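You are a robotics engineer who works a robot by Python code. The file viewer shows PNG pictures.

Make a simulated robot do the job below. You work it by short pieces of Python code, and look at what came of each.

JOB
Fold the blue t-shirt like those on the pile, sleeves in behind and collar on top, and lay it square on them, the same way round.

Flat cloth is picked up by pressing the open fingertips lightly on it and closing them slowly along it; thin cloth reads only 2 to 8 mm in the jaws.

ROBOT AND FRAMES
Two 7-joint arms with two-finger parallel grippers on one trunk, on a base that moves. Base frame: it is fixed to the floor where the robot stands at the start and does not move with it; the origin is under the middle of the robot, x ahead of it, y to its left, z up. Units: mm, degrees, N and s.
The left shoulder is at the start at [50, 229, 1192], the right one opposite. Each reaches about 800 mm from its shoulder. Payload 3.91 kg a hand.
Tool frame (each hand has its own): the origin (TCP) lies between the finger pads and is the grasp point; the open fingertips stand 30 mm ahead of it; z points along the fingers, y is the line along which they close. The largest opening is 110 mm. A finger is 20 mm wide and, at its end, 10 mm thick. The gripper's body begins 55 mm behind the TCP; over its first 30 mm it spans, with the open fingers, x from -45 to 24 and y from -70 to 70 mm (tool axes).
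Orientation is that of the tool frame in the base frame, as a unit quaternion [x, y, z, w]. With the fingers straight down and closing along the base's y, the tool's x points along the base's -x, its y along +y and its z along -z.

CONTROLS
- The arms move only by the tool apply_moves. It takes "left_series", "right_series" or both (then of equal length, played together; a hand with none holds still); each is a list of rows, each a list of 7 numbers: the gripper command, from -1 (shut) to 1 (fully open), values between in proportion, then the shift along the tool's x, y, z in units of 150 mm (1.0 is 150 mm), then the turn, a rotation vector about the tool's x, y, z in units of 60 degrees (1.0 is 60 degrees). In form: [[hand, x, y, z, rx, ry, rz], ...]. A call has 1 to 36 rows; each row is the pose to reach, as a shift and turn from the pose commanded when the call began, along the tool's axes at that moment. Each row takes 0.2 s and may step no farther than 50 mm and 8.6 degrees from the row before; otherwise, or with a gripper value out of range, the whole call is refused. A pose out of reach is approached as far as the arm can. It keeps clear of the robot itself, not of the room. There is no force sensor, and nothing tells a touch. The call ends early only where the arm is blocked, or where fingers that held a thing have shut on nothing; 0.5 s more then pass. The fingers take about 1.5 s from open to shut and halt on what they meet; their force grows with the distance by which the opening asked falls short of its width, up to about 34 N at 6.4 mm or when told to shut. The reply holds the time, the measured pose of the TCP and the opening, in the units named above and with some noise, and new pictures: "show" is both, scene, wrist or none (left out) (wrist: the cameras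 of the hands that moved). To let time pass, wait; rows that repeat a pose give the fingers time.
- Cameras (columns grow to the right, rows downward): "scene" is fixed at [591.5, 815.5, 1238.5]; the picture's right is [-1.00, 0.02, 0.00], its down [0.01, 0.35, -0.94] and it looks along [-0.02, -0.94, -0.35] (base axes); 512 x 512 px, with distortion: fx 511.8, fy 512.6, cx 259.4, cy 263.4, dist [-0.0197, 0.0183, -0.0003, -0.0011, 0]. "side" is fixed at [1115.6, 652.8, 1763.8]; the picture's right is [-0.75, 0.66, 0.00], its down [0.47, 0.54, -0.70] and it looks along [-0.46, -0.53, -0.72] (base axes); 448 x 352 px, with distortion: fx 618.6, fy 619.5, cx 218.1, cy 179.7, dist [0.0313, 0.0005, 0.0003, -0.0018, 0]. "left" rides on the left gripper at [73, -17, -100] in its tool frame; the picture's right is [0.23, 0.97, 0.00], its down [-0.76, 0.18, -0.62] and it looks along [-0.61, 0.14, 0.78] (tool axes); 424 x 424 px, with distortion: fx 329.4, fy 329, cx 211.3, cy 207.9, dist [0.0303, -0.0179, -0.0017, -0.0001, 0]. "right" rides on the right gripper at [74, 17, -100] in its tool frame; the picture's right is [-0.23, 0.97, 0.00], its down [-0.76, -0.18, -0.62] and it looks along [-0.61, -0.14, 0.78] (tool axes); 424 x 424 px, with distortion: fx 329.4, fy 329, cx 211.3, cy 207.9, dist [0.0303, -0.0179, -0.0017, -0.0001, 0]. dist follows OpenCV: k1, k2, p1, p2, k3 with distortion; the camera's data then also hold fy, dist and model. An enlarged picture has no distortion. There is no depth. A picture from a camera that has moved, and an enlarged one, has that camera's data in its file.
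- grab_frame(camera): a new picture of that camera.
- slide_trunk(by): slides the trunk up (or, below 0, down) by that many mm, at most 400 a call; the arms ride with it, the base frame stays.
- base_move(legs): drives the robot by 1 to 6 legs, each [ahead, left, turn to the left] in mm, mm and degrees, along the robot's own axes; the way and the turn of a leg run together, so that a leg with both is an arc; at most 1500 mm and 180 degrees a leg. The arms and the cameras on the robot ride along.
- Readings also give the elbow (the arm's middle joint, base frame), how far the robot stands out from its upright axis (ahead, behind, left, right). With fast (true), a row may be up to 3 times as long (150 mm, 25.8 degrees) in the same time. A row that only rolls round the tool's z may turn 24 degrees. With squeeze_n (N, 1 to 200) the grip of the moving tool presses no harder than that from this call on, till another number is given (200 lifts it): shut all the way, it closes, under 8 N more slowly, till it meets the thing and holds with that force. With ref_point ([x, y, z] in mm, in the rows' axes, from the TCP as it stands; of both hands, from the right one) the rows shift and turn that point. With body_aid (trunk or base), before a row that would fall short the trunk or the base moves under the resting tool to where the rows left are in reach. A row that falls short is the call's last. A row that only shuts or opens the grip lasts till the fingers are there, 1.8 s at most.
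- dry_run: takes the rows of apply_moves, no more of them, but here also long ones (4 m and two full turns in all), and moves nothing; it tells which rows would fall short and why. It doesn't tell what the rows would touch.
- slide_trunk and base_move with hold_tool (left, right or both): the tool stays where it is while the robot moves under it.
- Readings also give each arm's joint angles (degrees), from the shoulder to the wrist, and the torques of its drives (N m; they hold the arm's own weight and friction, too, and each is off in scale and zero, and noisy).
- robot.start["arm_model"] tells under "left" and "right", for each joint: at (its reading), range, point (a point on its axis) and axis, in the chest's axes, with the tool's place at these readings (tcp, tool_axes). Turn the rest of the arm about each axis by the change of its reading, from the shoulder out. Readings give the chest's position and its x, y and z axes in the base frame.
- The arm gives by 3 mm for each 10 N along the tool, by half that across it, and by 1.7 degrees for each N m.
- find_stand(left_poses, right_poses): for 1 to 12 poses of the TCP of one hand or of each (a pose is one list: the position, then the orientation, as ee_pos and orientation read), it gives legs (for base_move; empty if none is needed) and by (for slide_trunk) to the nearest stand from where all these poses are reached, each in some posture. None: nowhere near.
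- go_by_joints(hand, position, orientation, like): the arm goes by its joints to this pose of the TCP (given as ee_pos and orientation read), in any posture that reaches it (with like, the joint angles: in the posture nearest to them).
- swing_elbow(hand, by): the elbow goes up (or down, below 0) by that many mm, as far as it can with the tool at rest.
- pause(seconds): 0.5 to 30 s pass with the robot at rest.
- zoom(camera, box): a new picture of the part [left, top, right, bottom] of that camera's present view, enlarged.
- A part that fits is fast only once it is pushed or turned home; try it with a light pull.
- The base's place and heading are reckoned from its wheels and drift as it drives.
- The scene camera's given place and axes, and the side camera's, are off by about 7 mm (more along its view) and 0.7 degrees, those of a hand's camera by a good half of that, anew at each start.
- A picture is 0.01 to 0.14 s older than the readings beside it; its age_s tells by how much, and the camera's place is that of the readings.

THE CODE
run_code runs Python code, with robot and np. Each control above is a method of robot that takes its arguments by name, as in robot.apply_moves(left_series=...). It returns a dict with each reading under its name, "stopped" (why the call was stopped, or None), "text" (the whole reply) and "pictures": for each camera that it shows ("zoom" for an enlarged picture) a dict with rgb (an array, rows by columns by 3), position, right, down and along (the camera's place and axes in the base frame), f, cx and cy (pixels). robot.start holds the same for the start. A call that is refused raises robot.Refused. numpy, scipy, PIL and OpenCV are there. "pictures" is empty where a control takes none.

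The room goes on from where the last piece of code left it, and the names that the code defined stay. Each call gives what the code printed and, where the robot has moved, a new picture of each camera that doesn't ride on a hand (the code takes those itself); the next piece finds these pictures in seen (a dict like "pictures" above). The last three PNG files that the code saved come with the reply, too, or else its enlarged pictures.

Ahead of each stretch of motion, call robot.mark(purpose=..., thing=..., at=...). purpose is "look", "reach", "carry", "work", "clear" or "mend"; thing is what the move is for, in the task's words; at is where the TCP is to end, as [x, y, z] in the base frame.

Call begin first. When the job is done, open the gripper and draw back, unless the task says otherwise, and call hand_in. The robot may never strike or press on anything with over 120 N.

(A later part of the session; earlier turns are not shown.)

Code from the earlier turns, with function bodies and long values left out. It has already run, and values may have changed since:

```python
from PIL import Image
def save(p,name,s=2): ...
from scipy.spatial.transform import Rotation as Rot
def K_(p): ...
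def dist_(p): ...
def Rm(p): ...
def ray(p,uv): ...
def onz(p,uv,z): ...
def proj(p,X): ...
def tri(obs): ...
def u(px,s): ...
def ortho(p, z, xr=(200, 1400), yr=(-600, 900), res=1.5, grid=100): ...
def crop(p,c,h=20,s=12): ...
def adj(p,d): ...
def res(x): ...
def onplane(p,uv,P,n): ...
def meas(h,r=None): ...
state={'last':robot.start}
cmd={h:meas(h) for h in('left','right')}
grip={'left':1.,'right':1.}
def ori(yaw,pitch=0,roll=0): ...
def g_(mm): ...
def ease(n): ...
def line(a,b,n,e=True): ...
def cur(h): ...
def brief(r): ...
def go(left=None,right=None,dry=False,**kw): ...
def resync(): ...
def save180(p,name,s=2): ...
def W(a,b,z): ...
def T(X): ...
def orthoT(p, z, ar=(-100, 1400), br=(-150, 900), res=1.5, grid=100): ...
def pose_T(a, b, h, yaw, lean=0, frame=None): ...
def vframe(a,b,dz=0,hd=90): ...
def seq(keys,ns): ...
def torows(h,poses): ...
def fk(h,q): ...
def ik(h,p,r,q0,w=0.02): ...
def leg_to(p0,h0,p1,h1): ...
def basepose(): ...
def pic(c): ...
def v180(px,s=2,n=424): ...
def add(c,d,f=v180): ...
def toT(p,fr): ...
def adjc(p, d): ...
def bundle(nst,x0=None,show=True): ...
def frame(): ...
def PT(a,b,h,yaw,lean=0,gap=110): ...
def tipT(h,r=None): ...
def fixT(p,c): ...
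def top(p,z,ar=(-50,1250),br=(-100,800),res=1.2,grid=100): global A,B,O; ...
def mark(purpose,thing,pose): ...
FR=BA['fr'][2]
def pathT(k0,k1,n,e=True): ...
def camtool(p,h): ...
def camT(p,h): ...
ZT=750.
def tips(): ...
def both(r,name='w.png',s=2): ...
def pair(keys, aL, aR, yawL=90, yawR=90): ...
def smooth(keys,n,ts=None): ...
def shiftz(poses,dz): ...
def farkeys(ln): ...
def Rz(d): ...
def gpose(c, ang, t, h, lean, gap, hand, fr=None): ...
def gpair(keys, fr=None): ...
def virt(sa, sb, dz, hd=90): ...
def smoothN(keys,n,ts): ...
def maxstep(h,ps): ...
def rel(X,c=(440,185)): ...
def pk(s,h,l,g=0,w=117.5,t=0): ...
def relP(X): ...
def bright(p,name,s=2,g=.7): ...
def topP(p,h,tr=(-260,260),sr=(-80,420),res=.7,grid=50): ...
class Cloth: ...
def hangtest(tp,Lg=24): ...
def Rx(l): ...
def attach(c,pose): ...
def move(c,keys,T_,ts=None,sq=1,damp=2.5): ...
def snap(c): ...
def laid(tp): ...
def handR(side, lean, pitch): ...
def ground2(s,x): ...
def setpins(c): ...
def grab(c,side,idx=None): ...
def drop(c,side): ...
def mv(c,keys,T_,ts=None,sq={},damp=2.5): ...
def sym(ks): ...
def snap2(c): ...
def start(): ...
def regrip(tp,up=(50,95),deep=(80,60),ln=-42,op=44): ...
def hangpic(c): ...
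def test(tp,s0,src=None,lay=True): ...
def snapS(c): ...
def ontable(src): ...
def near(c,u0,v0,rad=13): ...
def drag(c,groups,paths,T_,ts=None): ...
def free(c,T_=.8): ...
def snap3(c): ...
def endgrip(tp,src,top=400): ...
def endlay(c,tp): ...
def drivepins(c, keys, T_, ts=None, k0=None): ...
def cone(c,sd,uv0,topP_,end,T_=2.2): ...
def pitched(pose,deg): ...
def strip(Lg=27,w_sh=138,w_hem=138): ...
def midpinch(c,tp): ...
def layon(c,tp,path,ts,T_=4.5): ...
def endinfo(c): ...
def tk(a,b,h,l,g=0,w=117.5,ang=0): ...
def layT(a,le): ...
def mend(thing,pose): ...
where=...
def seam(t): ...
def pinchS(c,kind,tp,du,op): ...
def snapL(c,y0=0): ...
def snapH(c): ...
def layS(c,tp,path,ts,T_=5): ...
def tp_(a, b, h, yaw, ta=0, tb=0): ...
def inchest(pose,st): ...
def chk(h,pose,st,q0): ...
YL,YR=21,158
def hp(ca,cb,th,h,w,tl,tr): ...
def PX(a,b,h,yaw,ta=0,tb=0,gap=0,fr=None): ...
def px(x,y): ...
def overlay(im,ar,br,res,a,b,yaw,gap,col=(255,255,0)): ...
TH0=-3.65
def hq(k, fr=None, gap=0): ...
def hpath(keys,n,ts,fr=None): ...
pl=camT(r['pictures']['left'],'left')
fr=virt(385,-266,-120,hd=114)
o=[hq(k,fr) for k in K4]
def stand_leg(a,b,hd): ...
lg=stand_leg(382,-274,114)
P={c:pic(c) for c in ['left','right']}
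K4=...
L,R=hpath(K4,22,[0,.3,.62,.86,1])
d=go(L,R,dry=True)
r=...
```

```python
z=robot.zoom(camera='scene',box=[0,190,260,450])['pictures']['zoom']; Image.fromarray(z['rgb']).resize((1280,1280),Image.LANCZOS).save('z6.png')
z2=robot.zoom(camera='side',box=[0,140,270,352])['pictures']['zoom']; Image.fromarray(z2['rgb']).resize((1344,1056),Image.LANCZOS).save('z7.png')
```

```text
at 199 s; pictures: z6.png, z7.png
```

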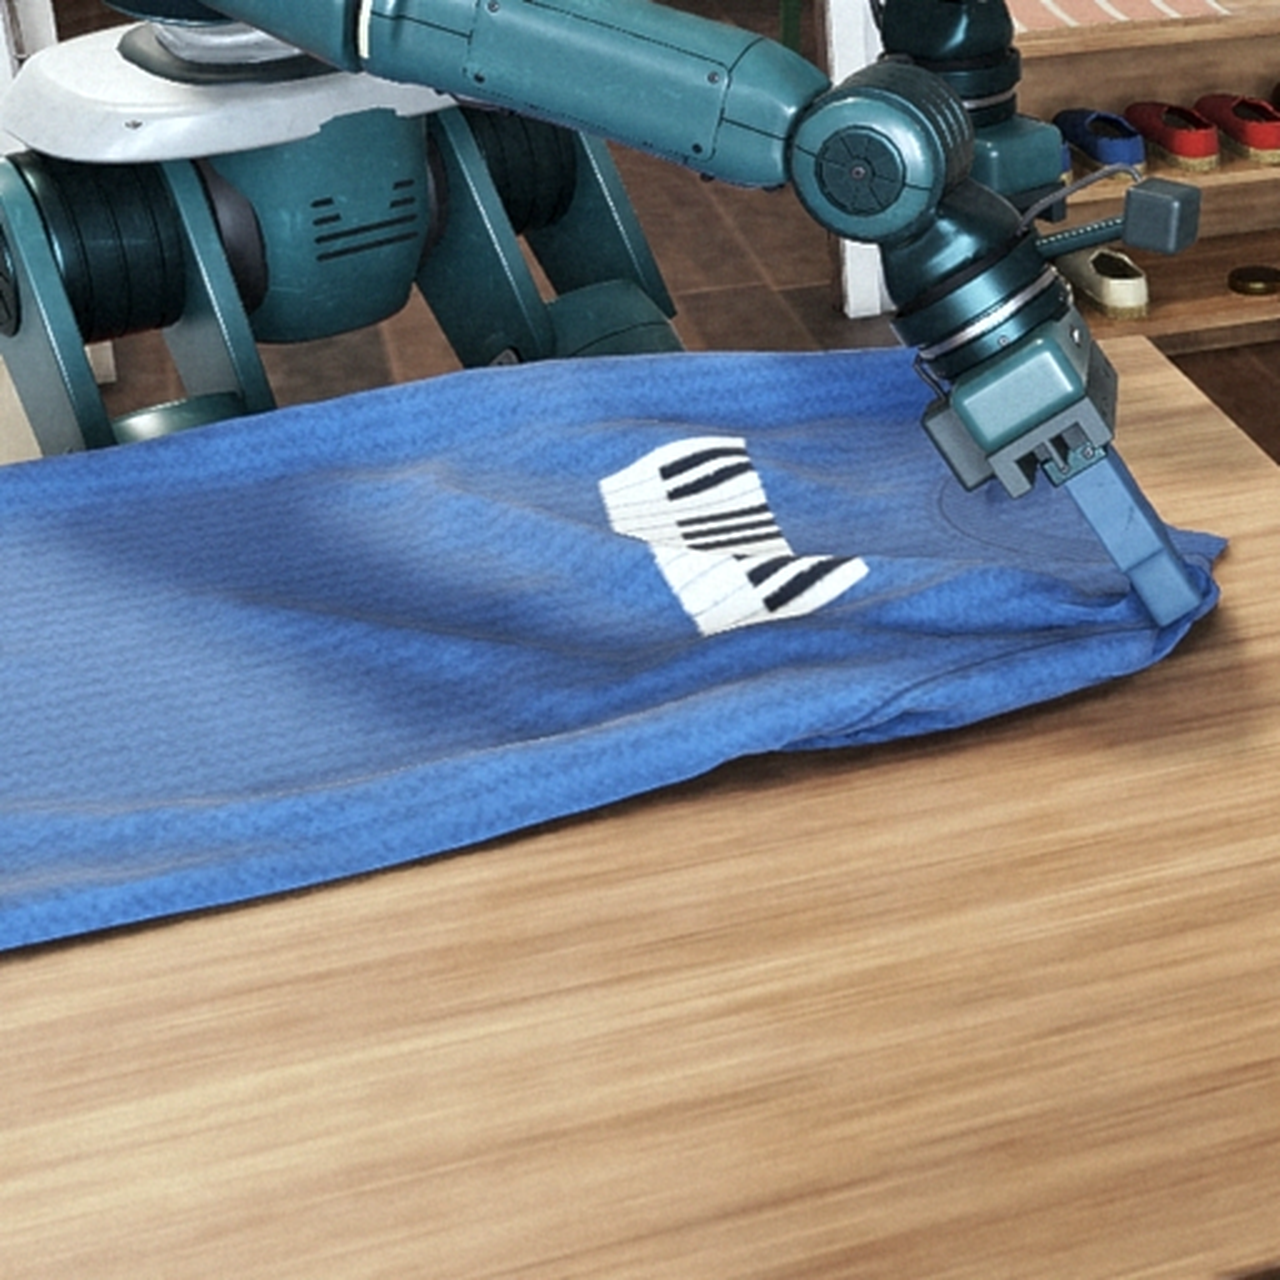

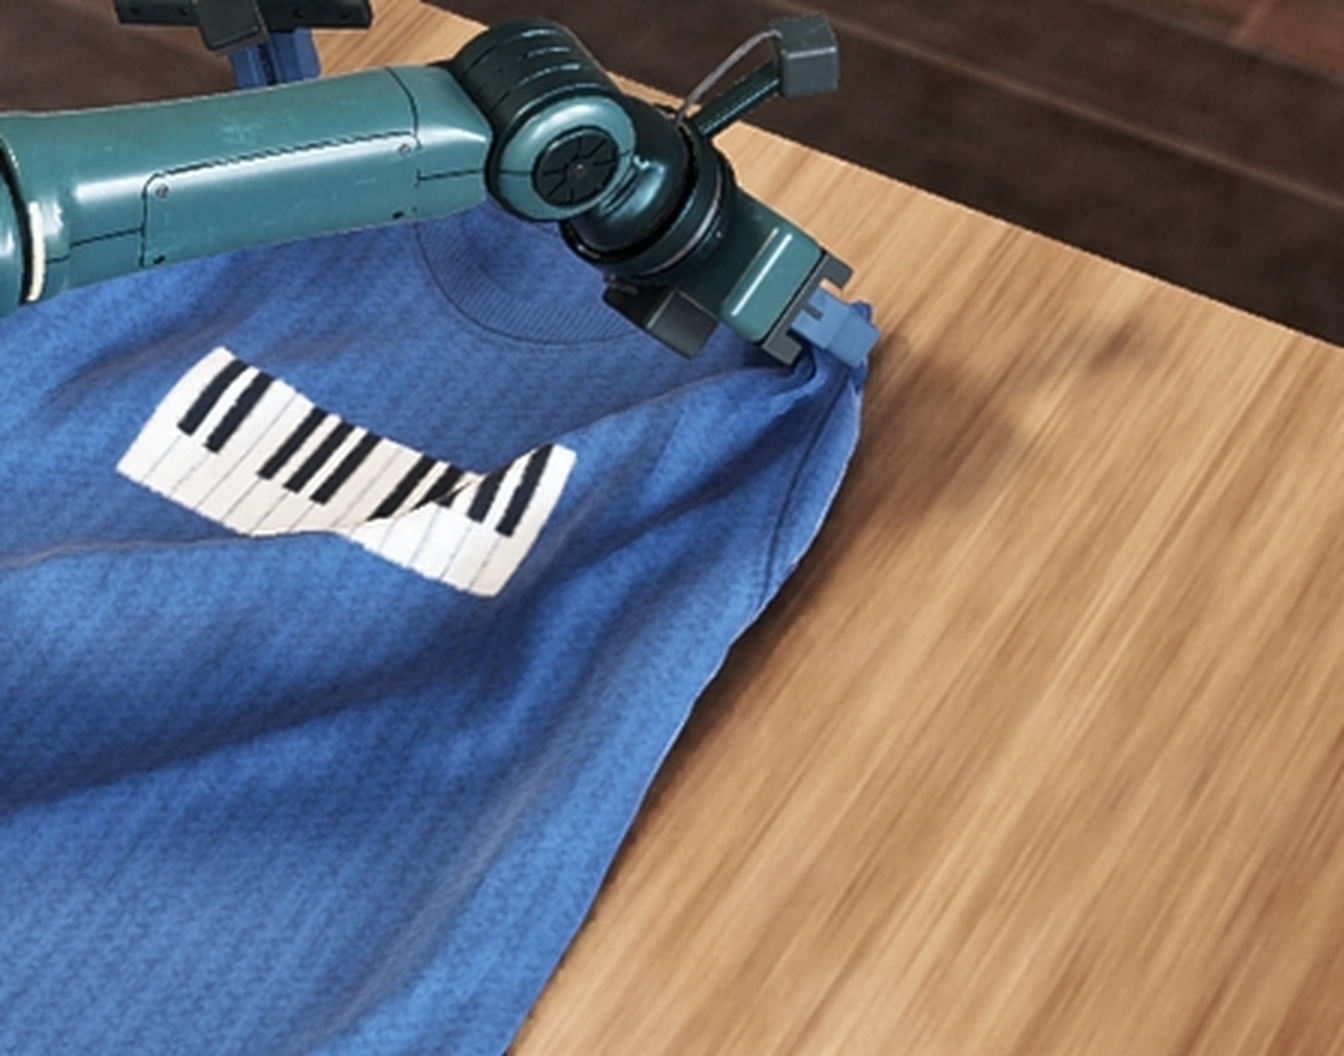

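```python
yl,yr=YL+90-TH0,YR+90-TH0; dL=Rz(yl).apply([1,0,0])[:2]; dR=Rz(yr).apply([1,0,0])[:2]; print(dL,dR)
AL,AR=np.array([108.,60]),np.array([119.,364])
L=[PX(112,60.5,11,yl),PX(*AL,7,yl)]+[PX(*(AL-dL*s),6,yl,gap=g) for g,s in[(14,5),(26,11),(38,17),(48,22)]]
R=[PX(117.5,363.5,18,yr,26,-19),PX(*AR,16.5,yr,26,-19)]+[PX(*(AR-dR*s),16.5,yr,26,-19,gap=g) for g,s in[(14,5),(26,11),(38,16),(48,19)]]
eL=AL-dL*22; eR=AR-dR*19
KL=smoothN([(*eL,6,yl,0,0,48),(eL[0],eL[1]+2,35,yl,0,0,50),(112,62,95,90,0,0,54)],10,[0,.3,1])
KR=smoothN([(*eR,16.5,yr,26,-19,48),(eR[0]+18,eR[1]-12,58,yr,26,-19,50),(270,300,190,265,8,-6,58)],10,[0,.3,1])
L+=[PX(*k) for k in KL]; R+=[PX(*k) for k in KR]
print(maxstep('left',L),maxstep('right',R)); d=go(L,R,dry=True)
if 'every row is in reach' in d['text']:
    mark('clear','blue t-shirt',L[-1]); r=go(L,R,show='wrist'); tips(); both(r,'w11.png',2)
    Ps={c:pic(c) for c in ['scene','side']}
    Image.fromarray(np.hstack([top(fixT(Ps[c],c),ZT+8,ar=(0,620),br=(-60,520),res=.7,grid=50) for c in ('scene','side')])).save('t5.png')
```

```text
[-0.41707409  0.90887249] [-0.31482087 -0.94915111]
(np.float64(11.8), np.float64(5.3)) (np.float64(34.7), np.float64(5.6))
every row is in reach
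t 203.0 stopped None base [1096.9, -584.0, 133.7] chest [1097.6, -585.2, 1145.5]
  left [731.9, -361.8, 873.9] cmd [ 731.1 -361.1  875. ] gap 54.5 elbow [610.1, -601.0, 1199.0] q [103.1, 29.2, -121.3, 108.0, -86.0, 63.0, -38.3] tau [12.46, 0.11, 6.84, -0.14, 0.01, 0.1, 0.08]
  right [799.9, -84.1, 969.1] cmd [799.9 -84.1 969.5] gap 57.6 elbow [1133.0, -96.1, 1148.9] q [90.6, 29.1, -89.1, 78.8, -93.0, 81.7, -12.1] tau [15.69, 0.32, 7.03, -0.26, -0.14, -0.31, 0.15]
[]
tips [112.6  60.9  93.9] [269.9 300.  189.6]
at 203 s; pictures: scene, side, w11.png, t5.png
```

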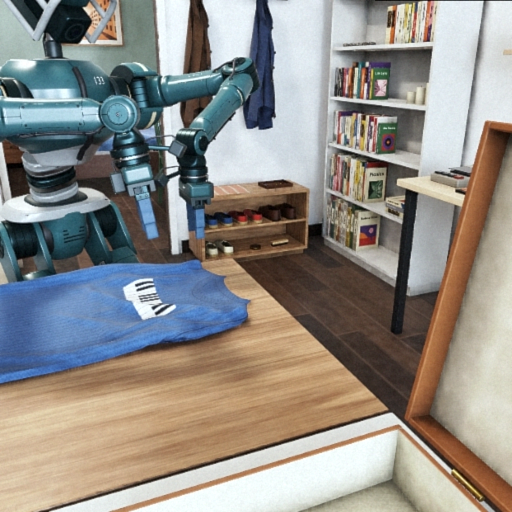

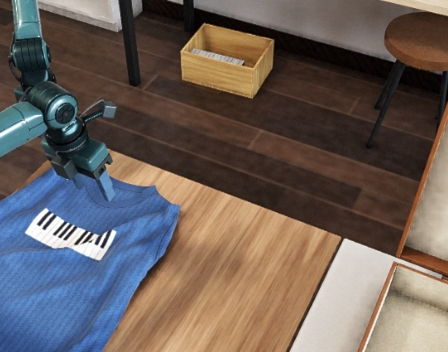

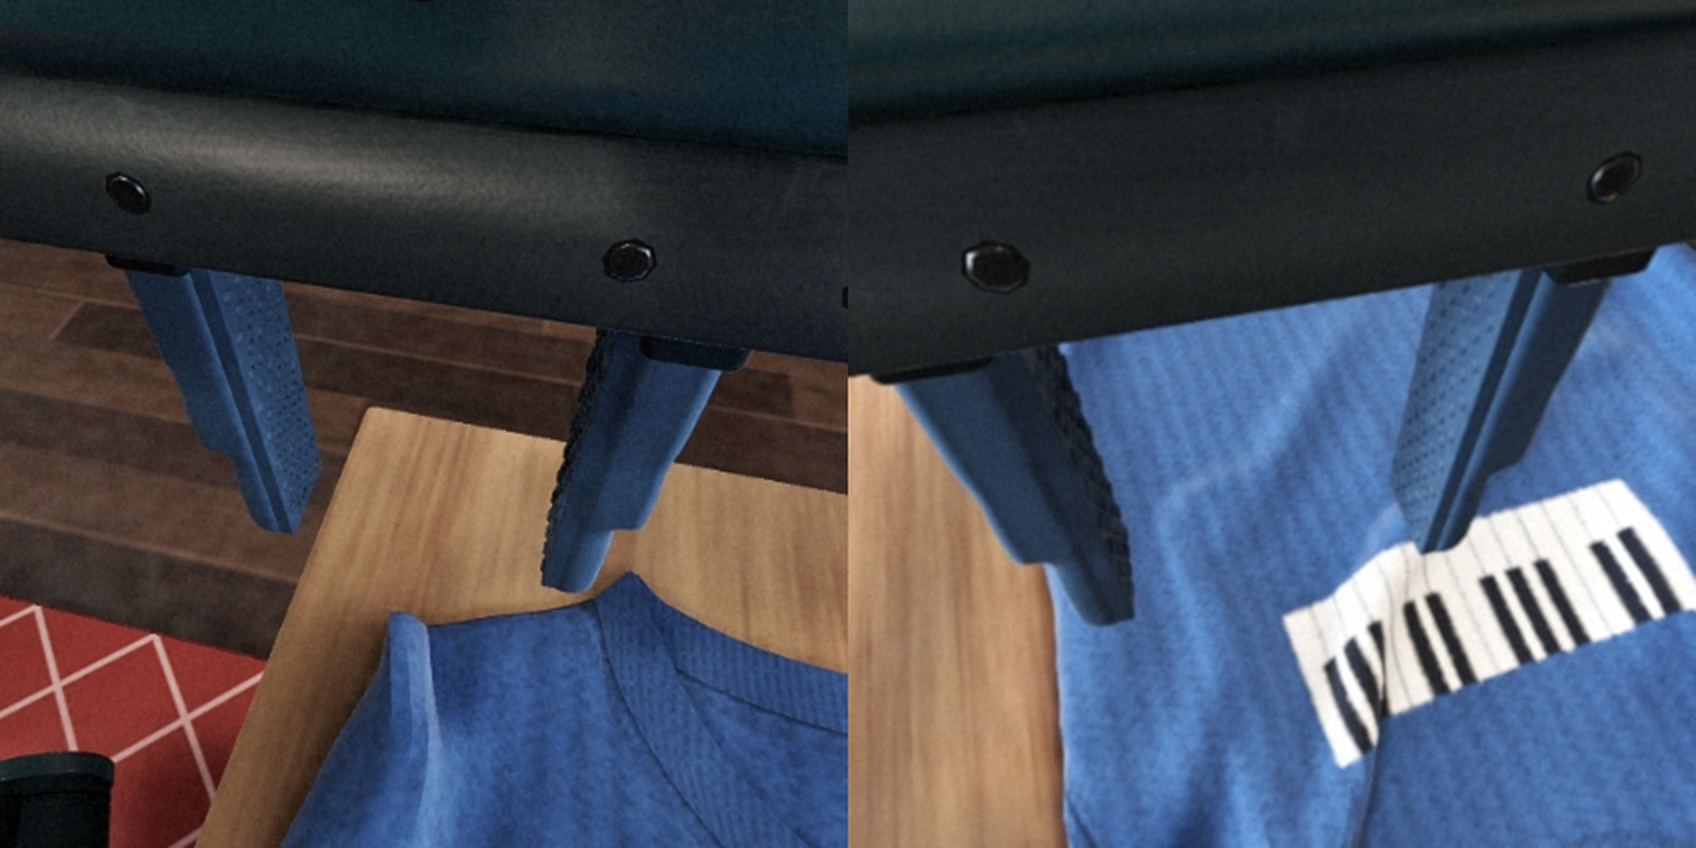

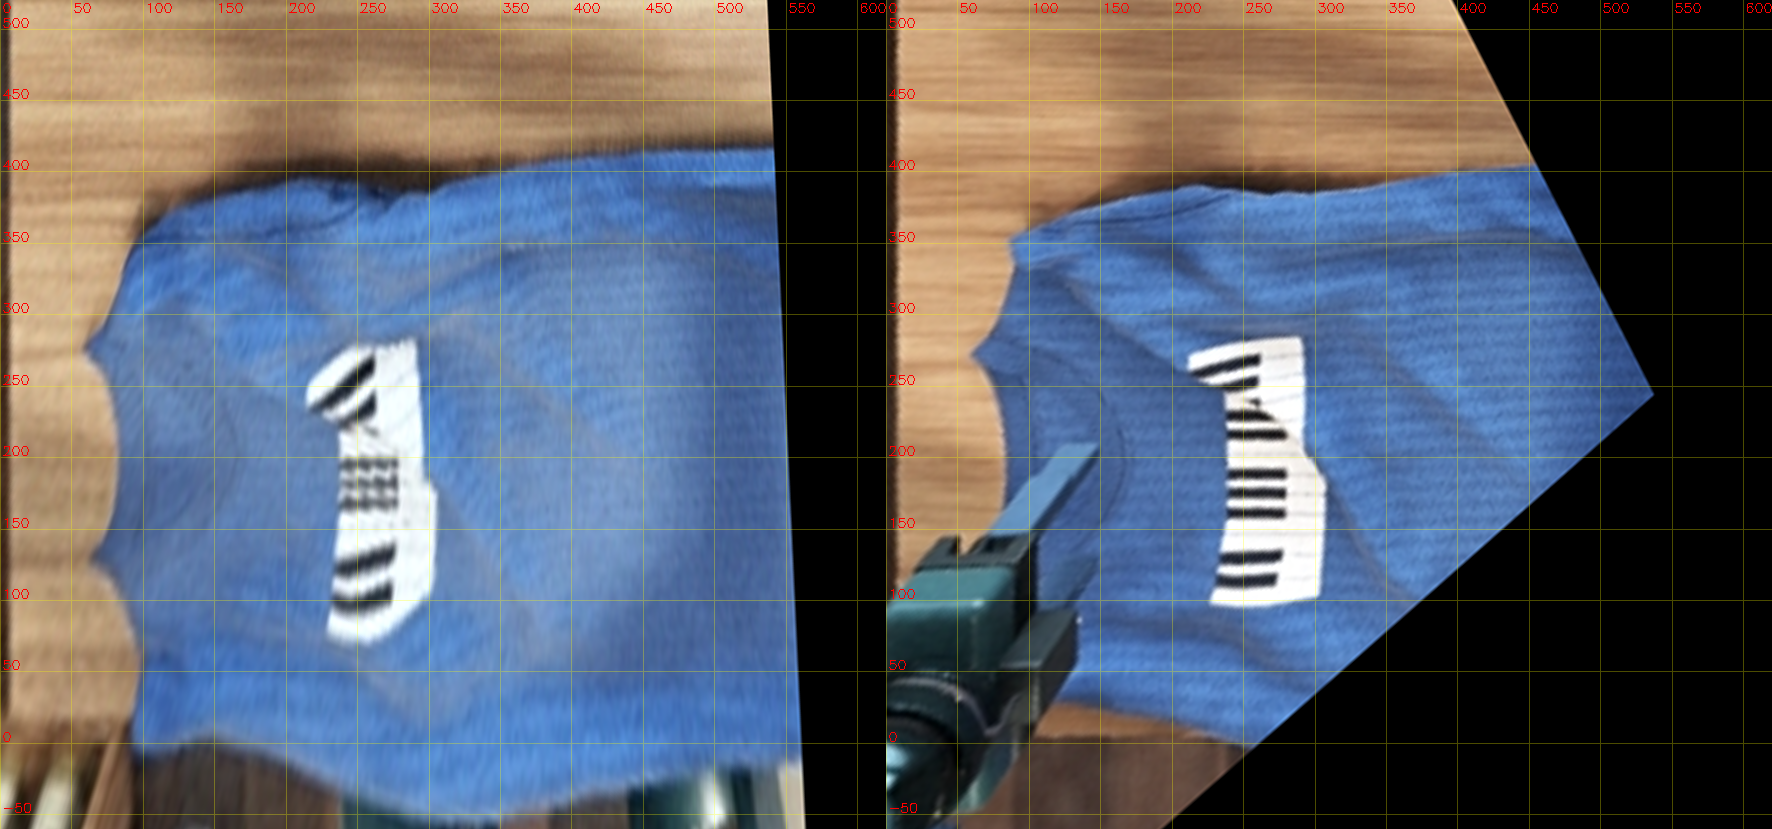

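```python
lg=stand_leg(420,-268,90); print(lg)
mark('reach','blue t-shirt: near side',PX(725,70,100,270))
r=robot.base_move(legs=[lg],hold_tool='left'); state['last']=r; resync(); brief(r); where(); tips(); print([l for l in r['text'].split('\n') if l.split(':')[0] not in r])
P={c:pic(c) for c in ['left','right']}; both(P,'w12.png',2)
Image.fromarray(top(camT(P['right'],'right'),ZT+8,ar=(400,950),br=(-60,520),res=.6,grid=50)).save('t6.png')
print((Rz(-FR[1])*cmd['right'][1]).as_matrix().round(2))
```

```text
[-1.3389506666363, -45.317293204579116, -23.038501465132526]
t 206.7 stopped None base [1132.6, -562.5, 111.3] chest [1135.3, -562.2, 1146.3]
  left [728.1, -367.1, 874.4] cmd [ 728.1 -367.1  874.4] gap 54.5 elbow [595.1, -613.9, 1173.1] q [113.4, 74.0, -134.0, 128.5, -98.8, 69.2, -36.3] tau [7.38, -2.3, 6.49, 1.34, -0.1, -0.01, 0.08]
  right [1051.0, 13.9, 968.8] cmd [1051.    13.9  968.8] gap 57.6 elbow [1355.2, -123.0, 1149.1] q [90.5, 29.3, -89.1, 79.1, -93.1, 81.6, -12.1] tau [16.24, 0.7, 6.9, -0.03, -0.12, -0.2, 0.16]
robot in table frame [ 417. -268.    0.] 90.6
tips [107.1  57.5  94.4] [540.9 304.5 189.3]
[]
[[-0.88  0.46 -0.09]
 [ 0.45  0.88  0.15]
 [ 0.15  0.09 -0.98]]
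at 207 s; pictures: scene, side, w12.png, t6.png
```

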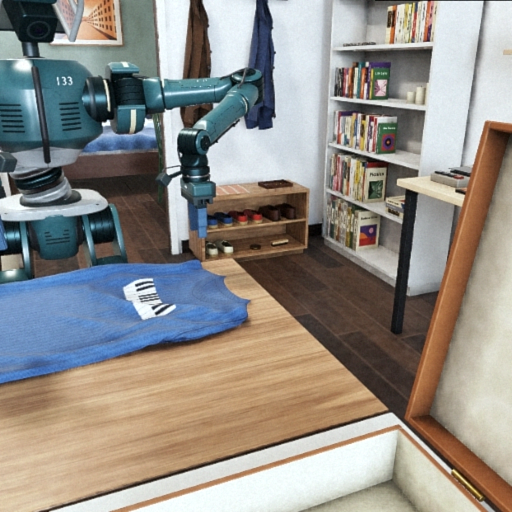

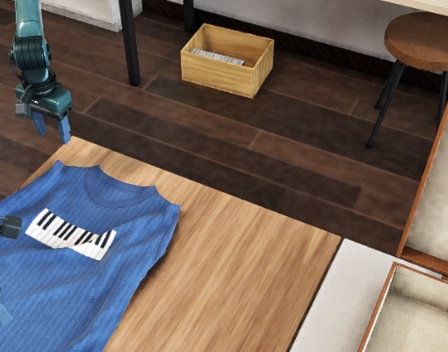

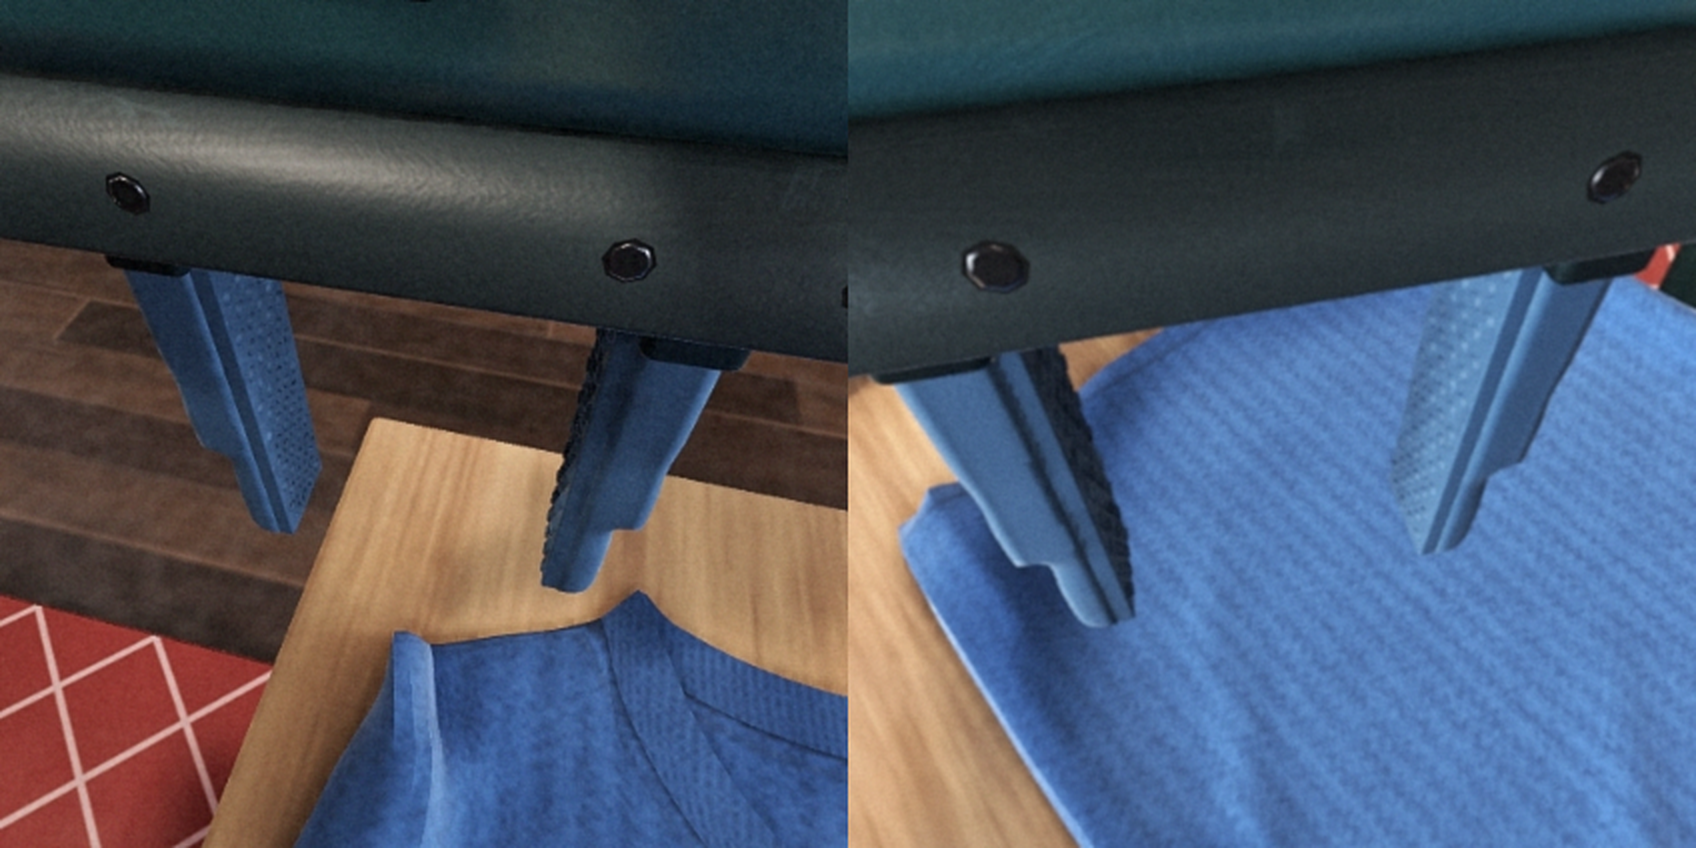

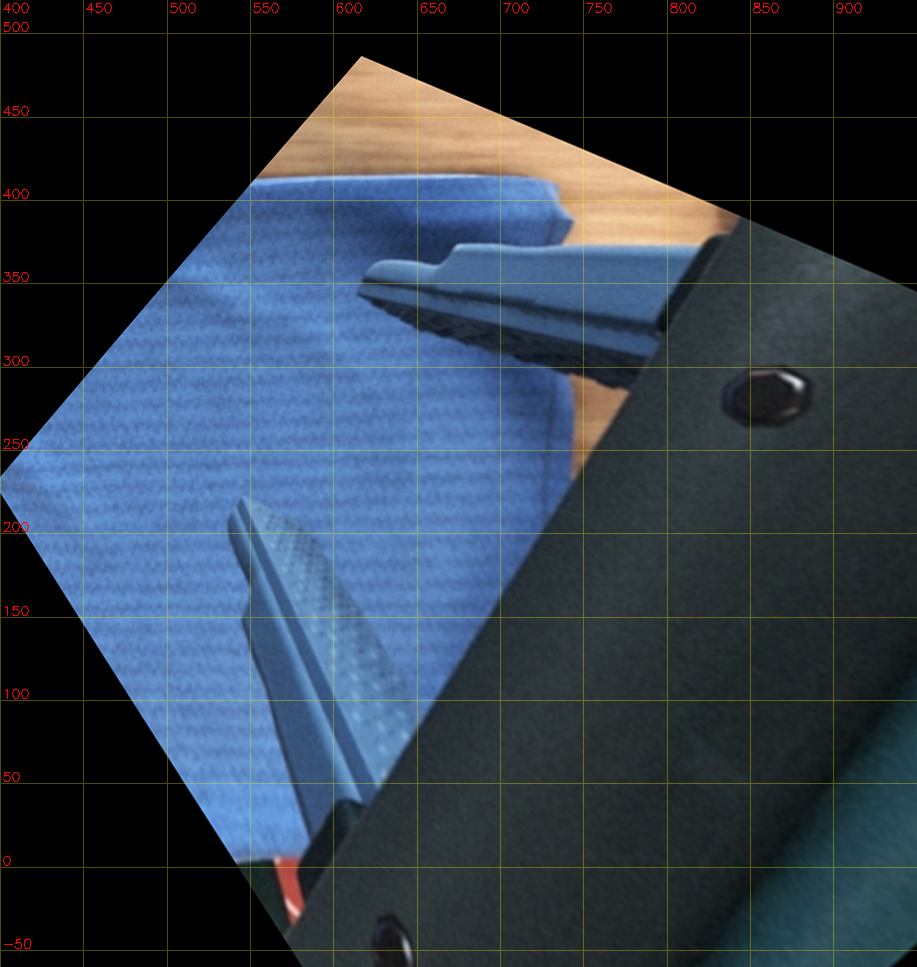

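```python
Ps={c:pic(c) for c in ['scene','side']}
zd=robot.zoom(camera='side',box=[0,140,200,297])['pictures']['zoom']; zs=robot.zoom(camera='scene',box=[100,220,260,380])['pictures']['zoom']
Image.fromarray(np.hstack([top(camT(P['left'],'left'),ZT+4,(-10,190),(-10,230),.3,20),top(fixT(zd,'side'),ZT+4,(-10,190),(-10,230),.3,20)])).save('t7.png')
Image.fromarray(np.hstack([top(fixT(zd,'side'),ZT+4,(30,400),(-10,420),.45,50),top(fixT(zs,'scene'),ZT+4,(30,400),(-10,420),.45,50)])).save('t8.png')
Image.fromarray(zd['rgb']).resize((1344,1056),Image.LANCZOS).save('z8.png')
```

```text
at 207 s; pictures: t7.png, t8.png, z8.png
```

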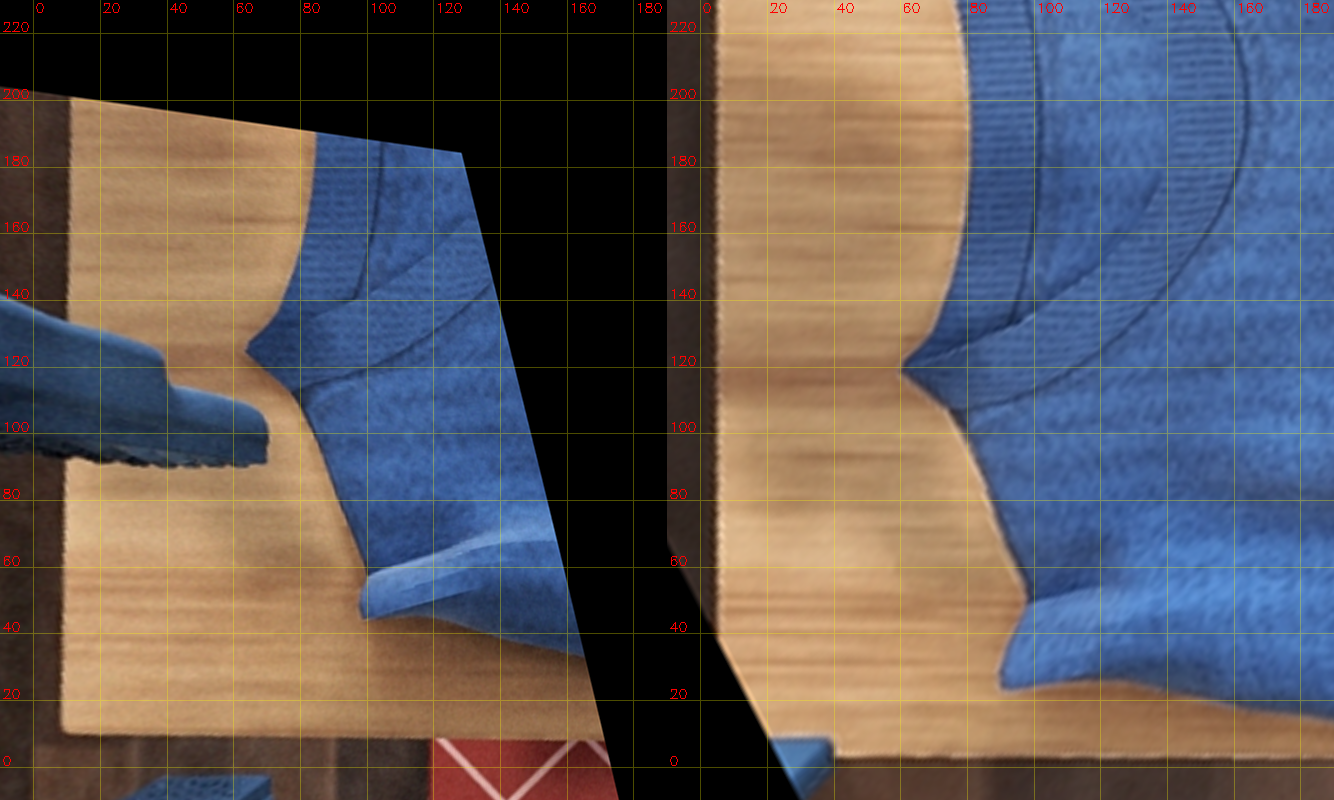

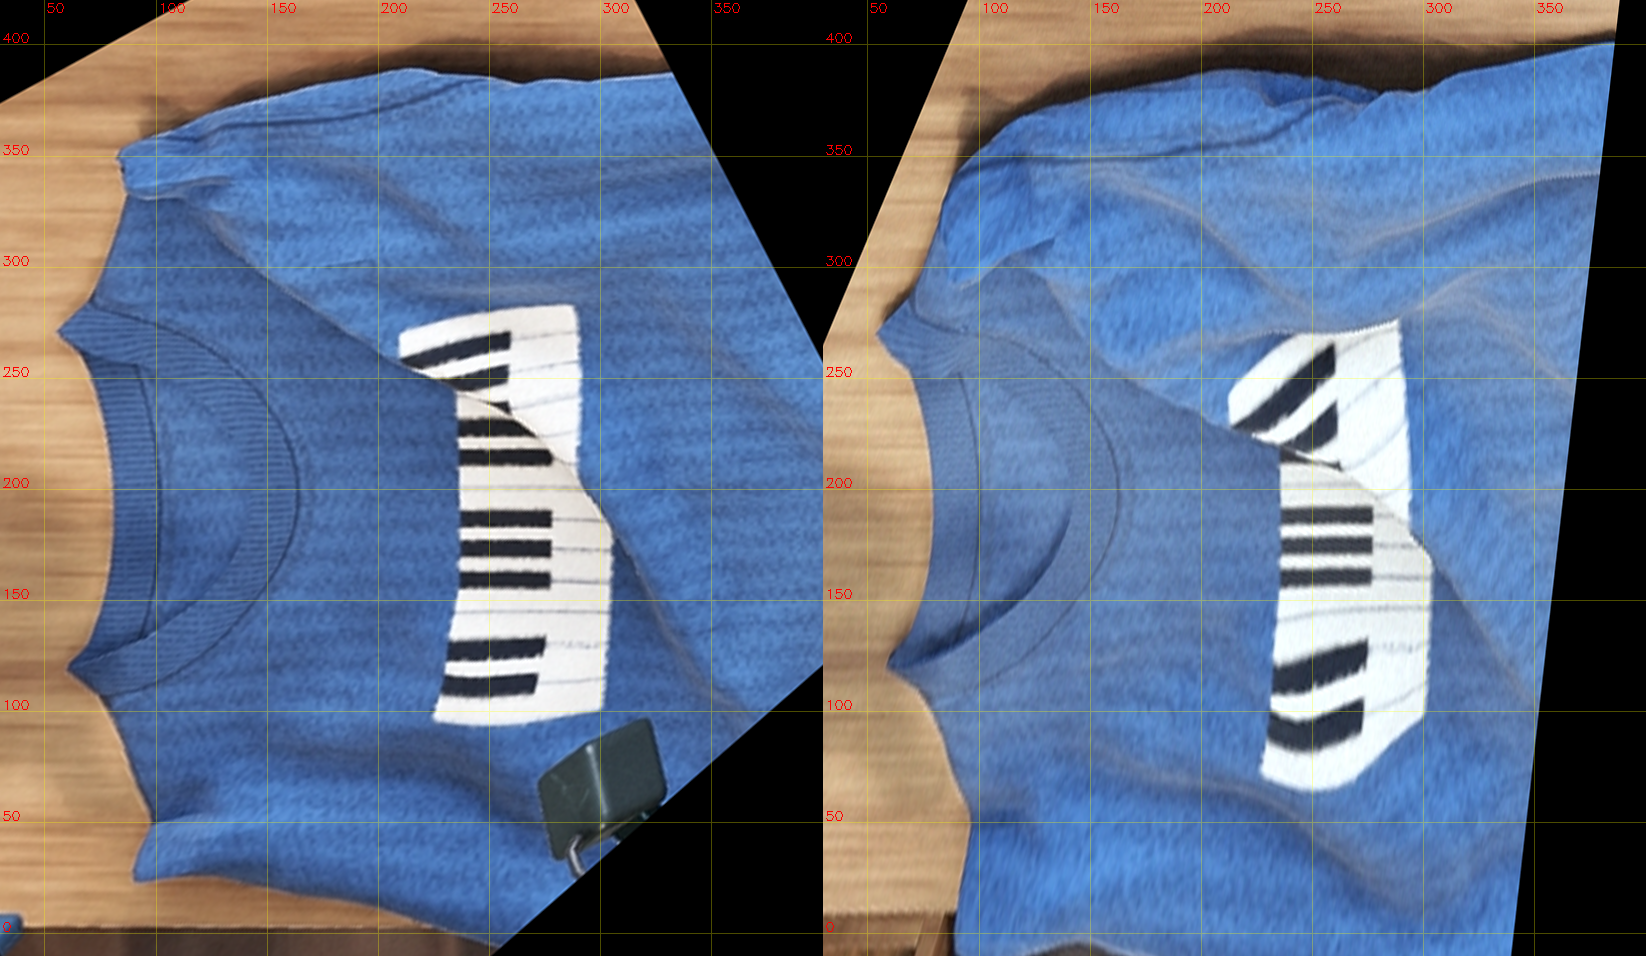

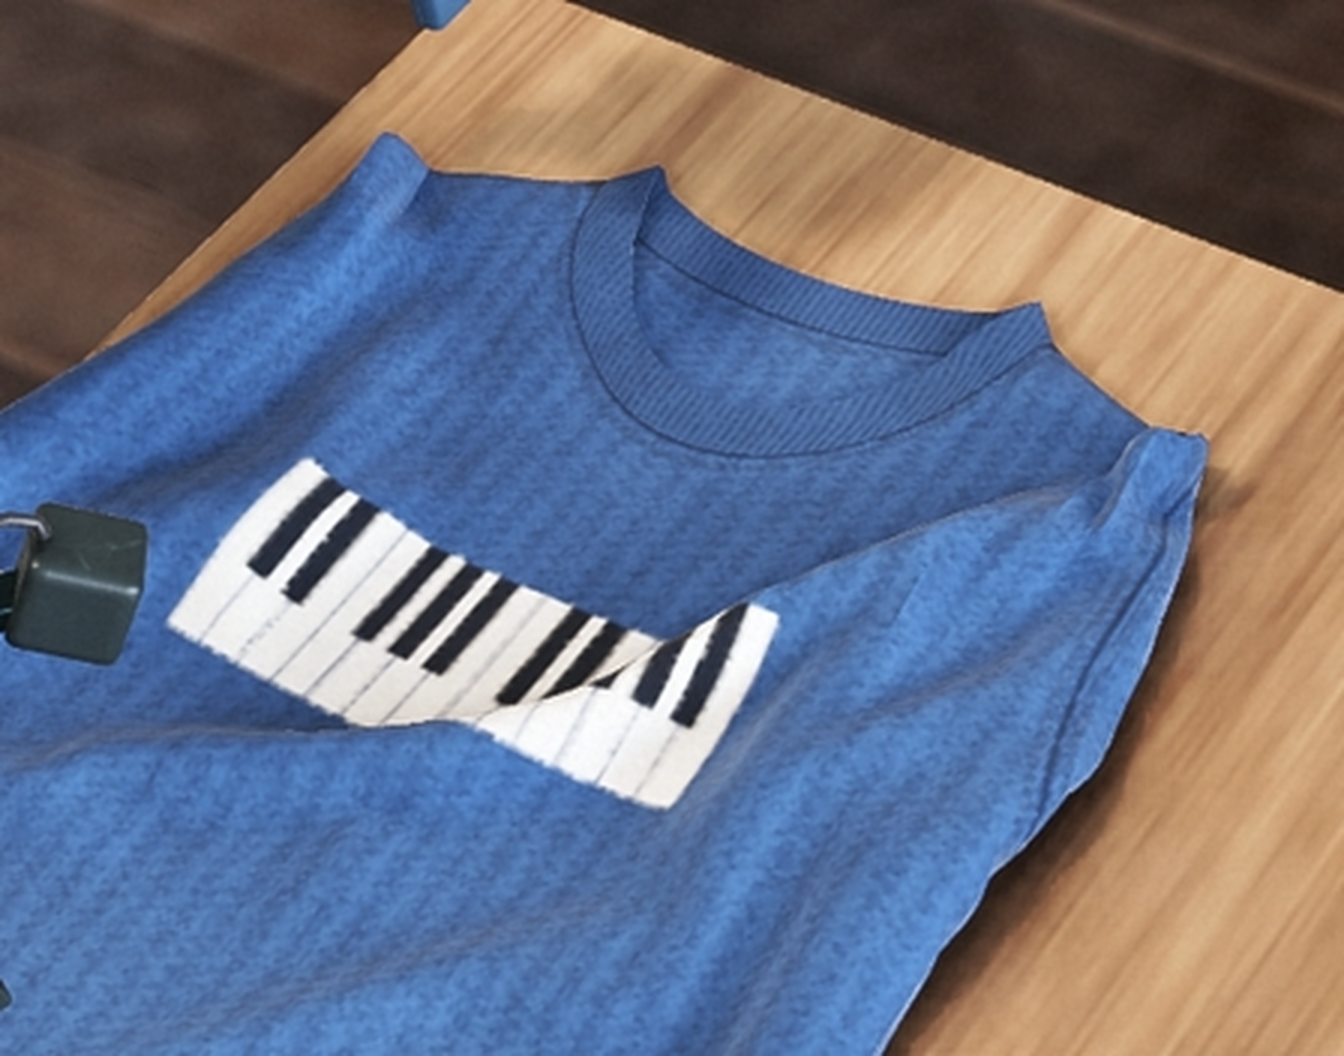

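```python
def curT(h):
    M=(Rz(-FR[1])*cmd[h][1]); z=M.apply([0,0,1.]); ang=np.degrees(np.arccos(np.clip(-z[2],-1,1))); n=np.hypot(z[0],z[1])+1e-9
    ta,tb=-z[0]/n*ang,-z[1]/n*ang; x=(Rot.from_rotvec(np.radians([-tb,ta,0])).inv()*M).apply([1.,0,0]); yaw=(np.degrees(np.arctan2(x[1],x[0]))+90)%360
    t=cmd[h][0]+30*cmd[h][1].apply([0,0,1.]); t=Rz(-FR[1]).apply(t-[FR[0][0],FR[0][1],ZT])
    return np.array([*t,yaw,ta,tb,(grip[h]+1)*55])
print(curT('left').round(1),curT('right').round(1))
k0=curT('right'); KR=smoothN([k0,(690,170,150,165,10,-3,50),(772,75,62,90,16,0,44)],14,[0,.55,1]); R=[PX(*k) for k in KR]
L=line(cur('left'),PX(112,92,48,90,0,1.5,42),14)
print(maxstep('left',L),maxstep('right',R)); d=go(L,R,dry=True)
if 'every row is in reach' in d['text']:
    mark('reach','blue t-shirt: near side',R[-1]); r=go(L,R,show='wrist',fast=True); tips(); 
    P={c:pic(c) for c in ['left','right']}; both(P,'w13.png',2)
    Image.fromarray(top(camT(P['right'],'right'),ZT+6,ar=(560,820),br=(-40,260),res=.3,grid=20)).save('t9.png')
```

```text
[107.1  57.5  94.4  90.7  -0.   -0.2  54. ] [540.9 304.5 189.3 242.7   5.3  -8.7  58. ]
(np.float64(5.4), np.float64(0.2)) (np.float64(32.5), np.float64(14.4))
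every row is in reach
t 210.0 stopped None base [1132.7, -562.5, 111.3] chest [1135.6, -562.1, 1146.5]
  left [720.6, -332.0, 828.1] cmd [ 720.2 -332.2  828. ] gap 42.5 elbow [595.0, -564.8, 1153.1] q [97.3, 65.7, -124.6, 117.0, -99.3, 64.9, -38.5] tau [8.48, -0.37, 6.49, 1.55, -0.08, 0.02, 0.12]
  right [1352.6, -113.0, 840.4] cmd [1351.8 -113.1  840.8] gap 44.1 elbow [1605.0, -286.9, 1132.3] q [68.4, 86.4, -91.6, 113.6, -85.1, 62.3, 113.6] tau [7.02, 4.22, 6.07, 0.96, 0.06, -0.06, 0.18]
[]
tips [112.4  92.   48.1] [772.7  74.7  61.6]
at 210 s; pictures: scene, side, w13.png, t9.png
```

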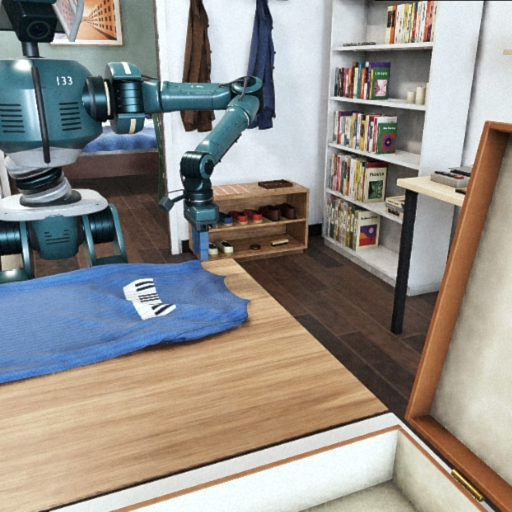

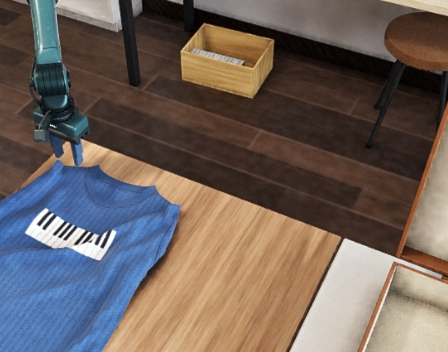

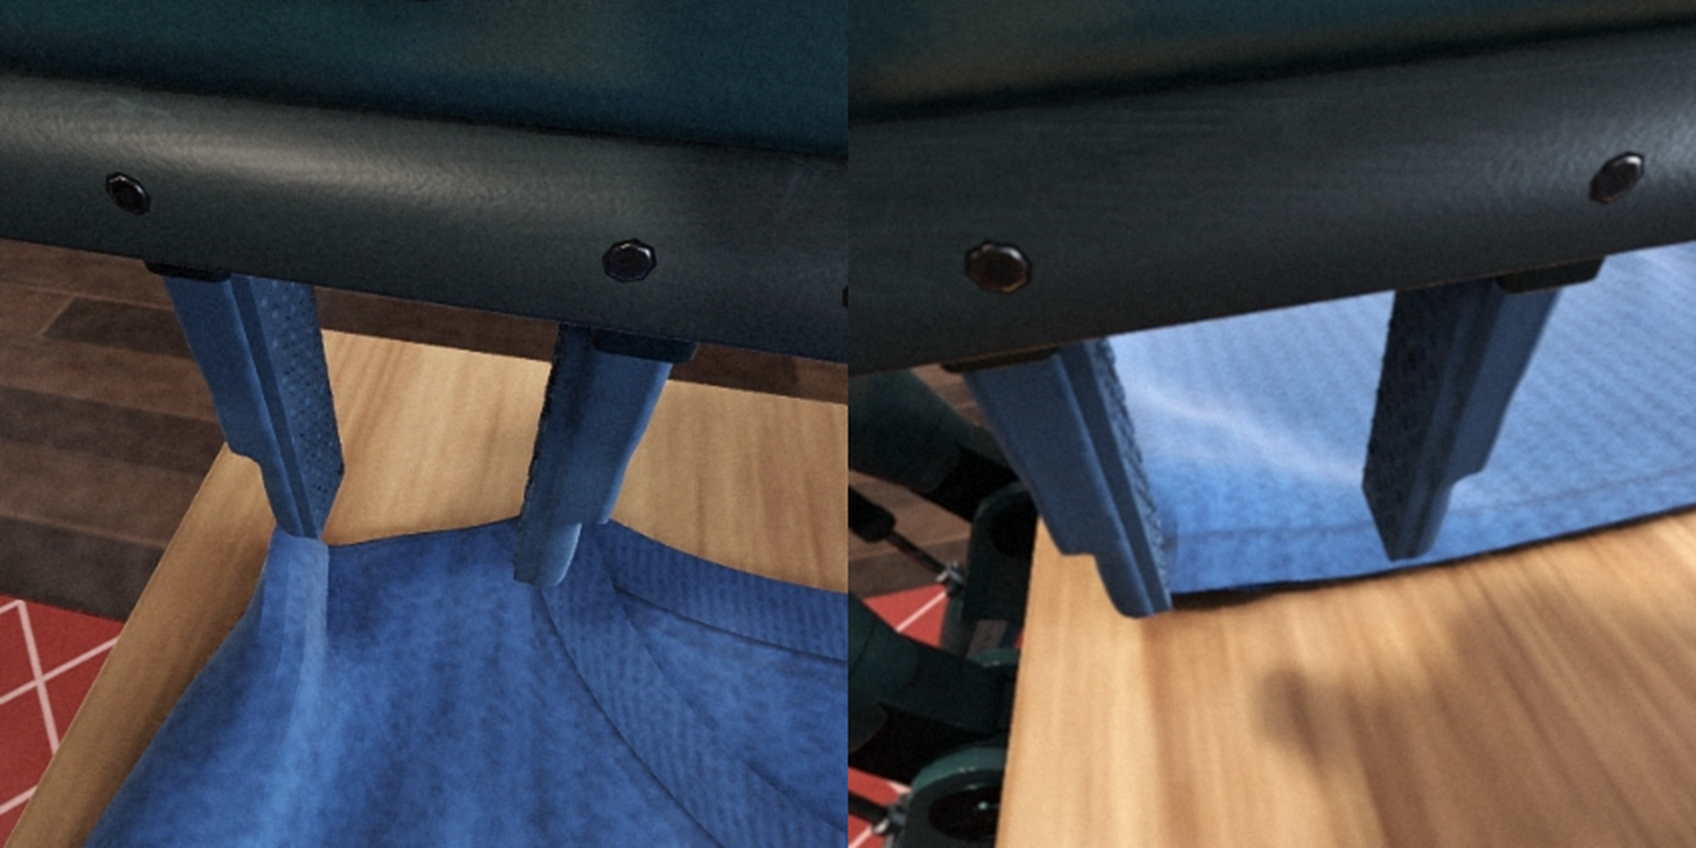

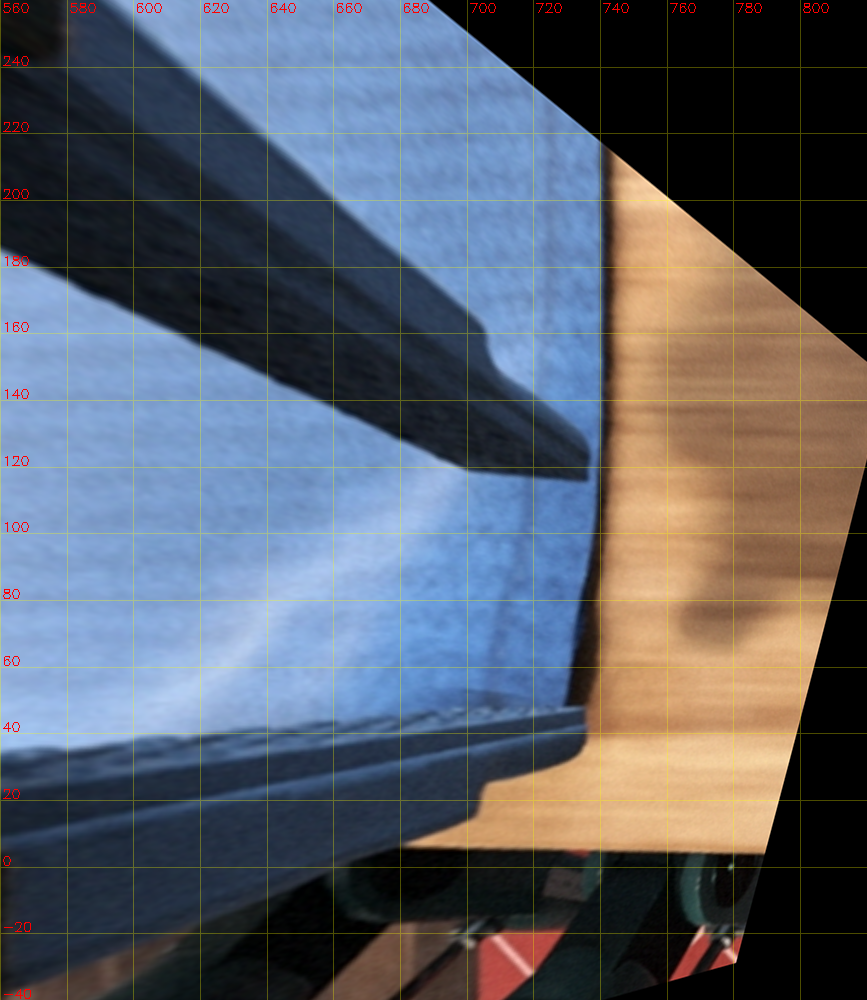

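```python
P0r=P['right']
R=line(cur('right'),PX(724,58,46,90,0,0,60),5); print(maxstep('right',R))
mark('reach','blue t-shirt: near side',R[-1]); r=go(None,R,show='wrist'); tips()
P={c:pic(c) for c in ['left','right']}; both(P,'w14.png',2)
ar,br=(620,780),(-10,170)
Image.fromarray(np.hstack([top(camT(P['right'],'right'),ZT+10,ar,br,.2,20),top(camT(P0r,'right'),ZT+10,ar,br,.2,20)])).save('t10.png')
```

```text
(np.float64(15.6), np.float64(4.1))
t 211.6 stopped None base [1132.7, -562.5, 111.3] chest [1135.9, -562.3, 1147.4]
  left [720.6, -332.1, 828.1] cmd [ 720.2 -332.2  828. ] gap 42.5 elbow [595.0, -564.9, 1154.1] q [97.2, 65.7, -124.7, 117.0, -99.4, 64.8, -38.5] tau [8.88, -0.32, 6.76, 1.39, -0.03, 0.03, 0.04]
  right [1305.4, -148.7, 825.6] cmd [1305.1 -148.9  826. ] gap 61.1 elbow [1574.1, -242.0, 1113.9] q [71.6, 75.6, -98.1, 125.9, -109.9, 72.0, 144.6] tau [7.15, 3.77, 5.83, 1.42, 0.04, -0.13, 0.09]
[]
tips [112.4  91.9  48.1] [724.3  58.2  45.6]
at 212 s; pictures: scene, side, w14.png, t10.png
```

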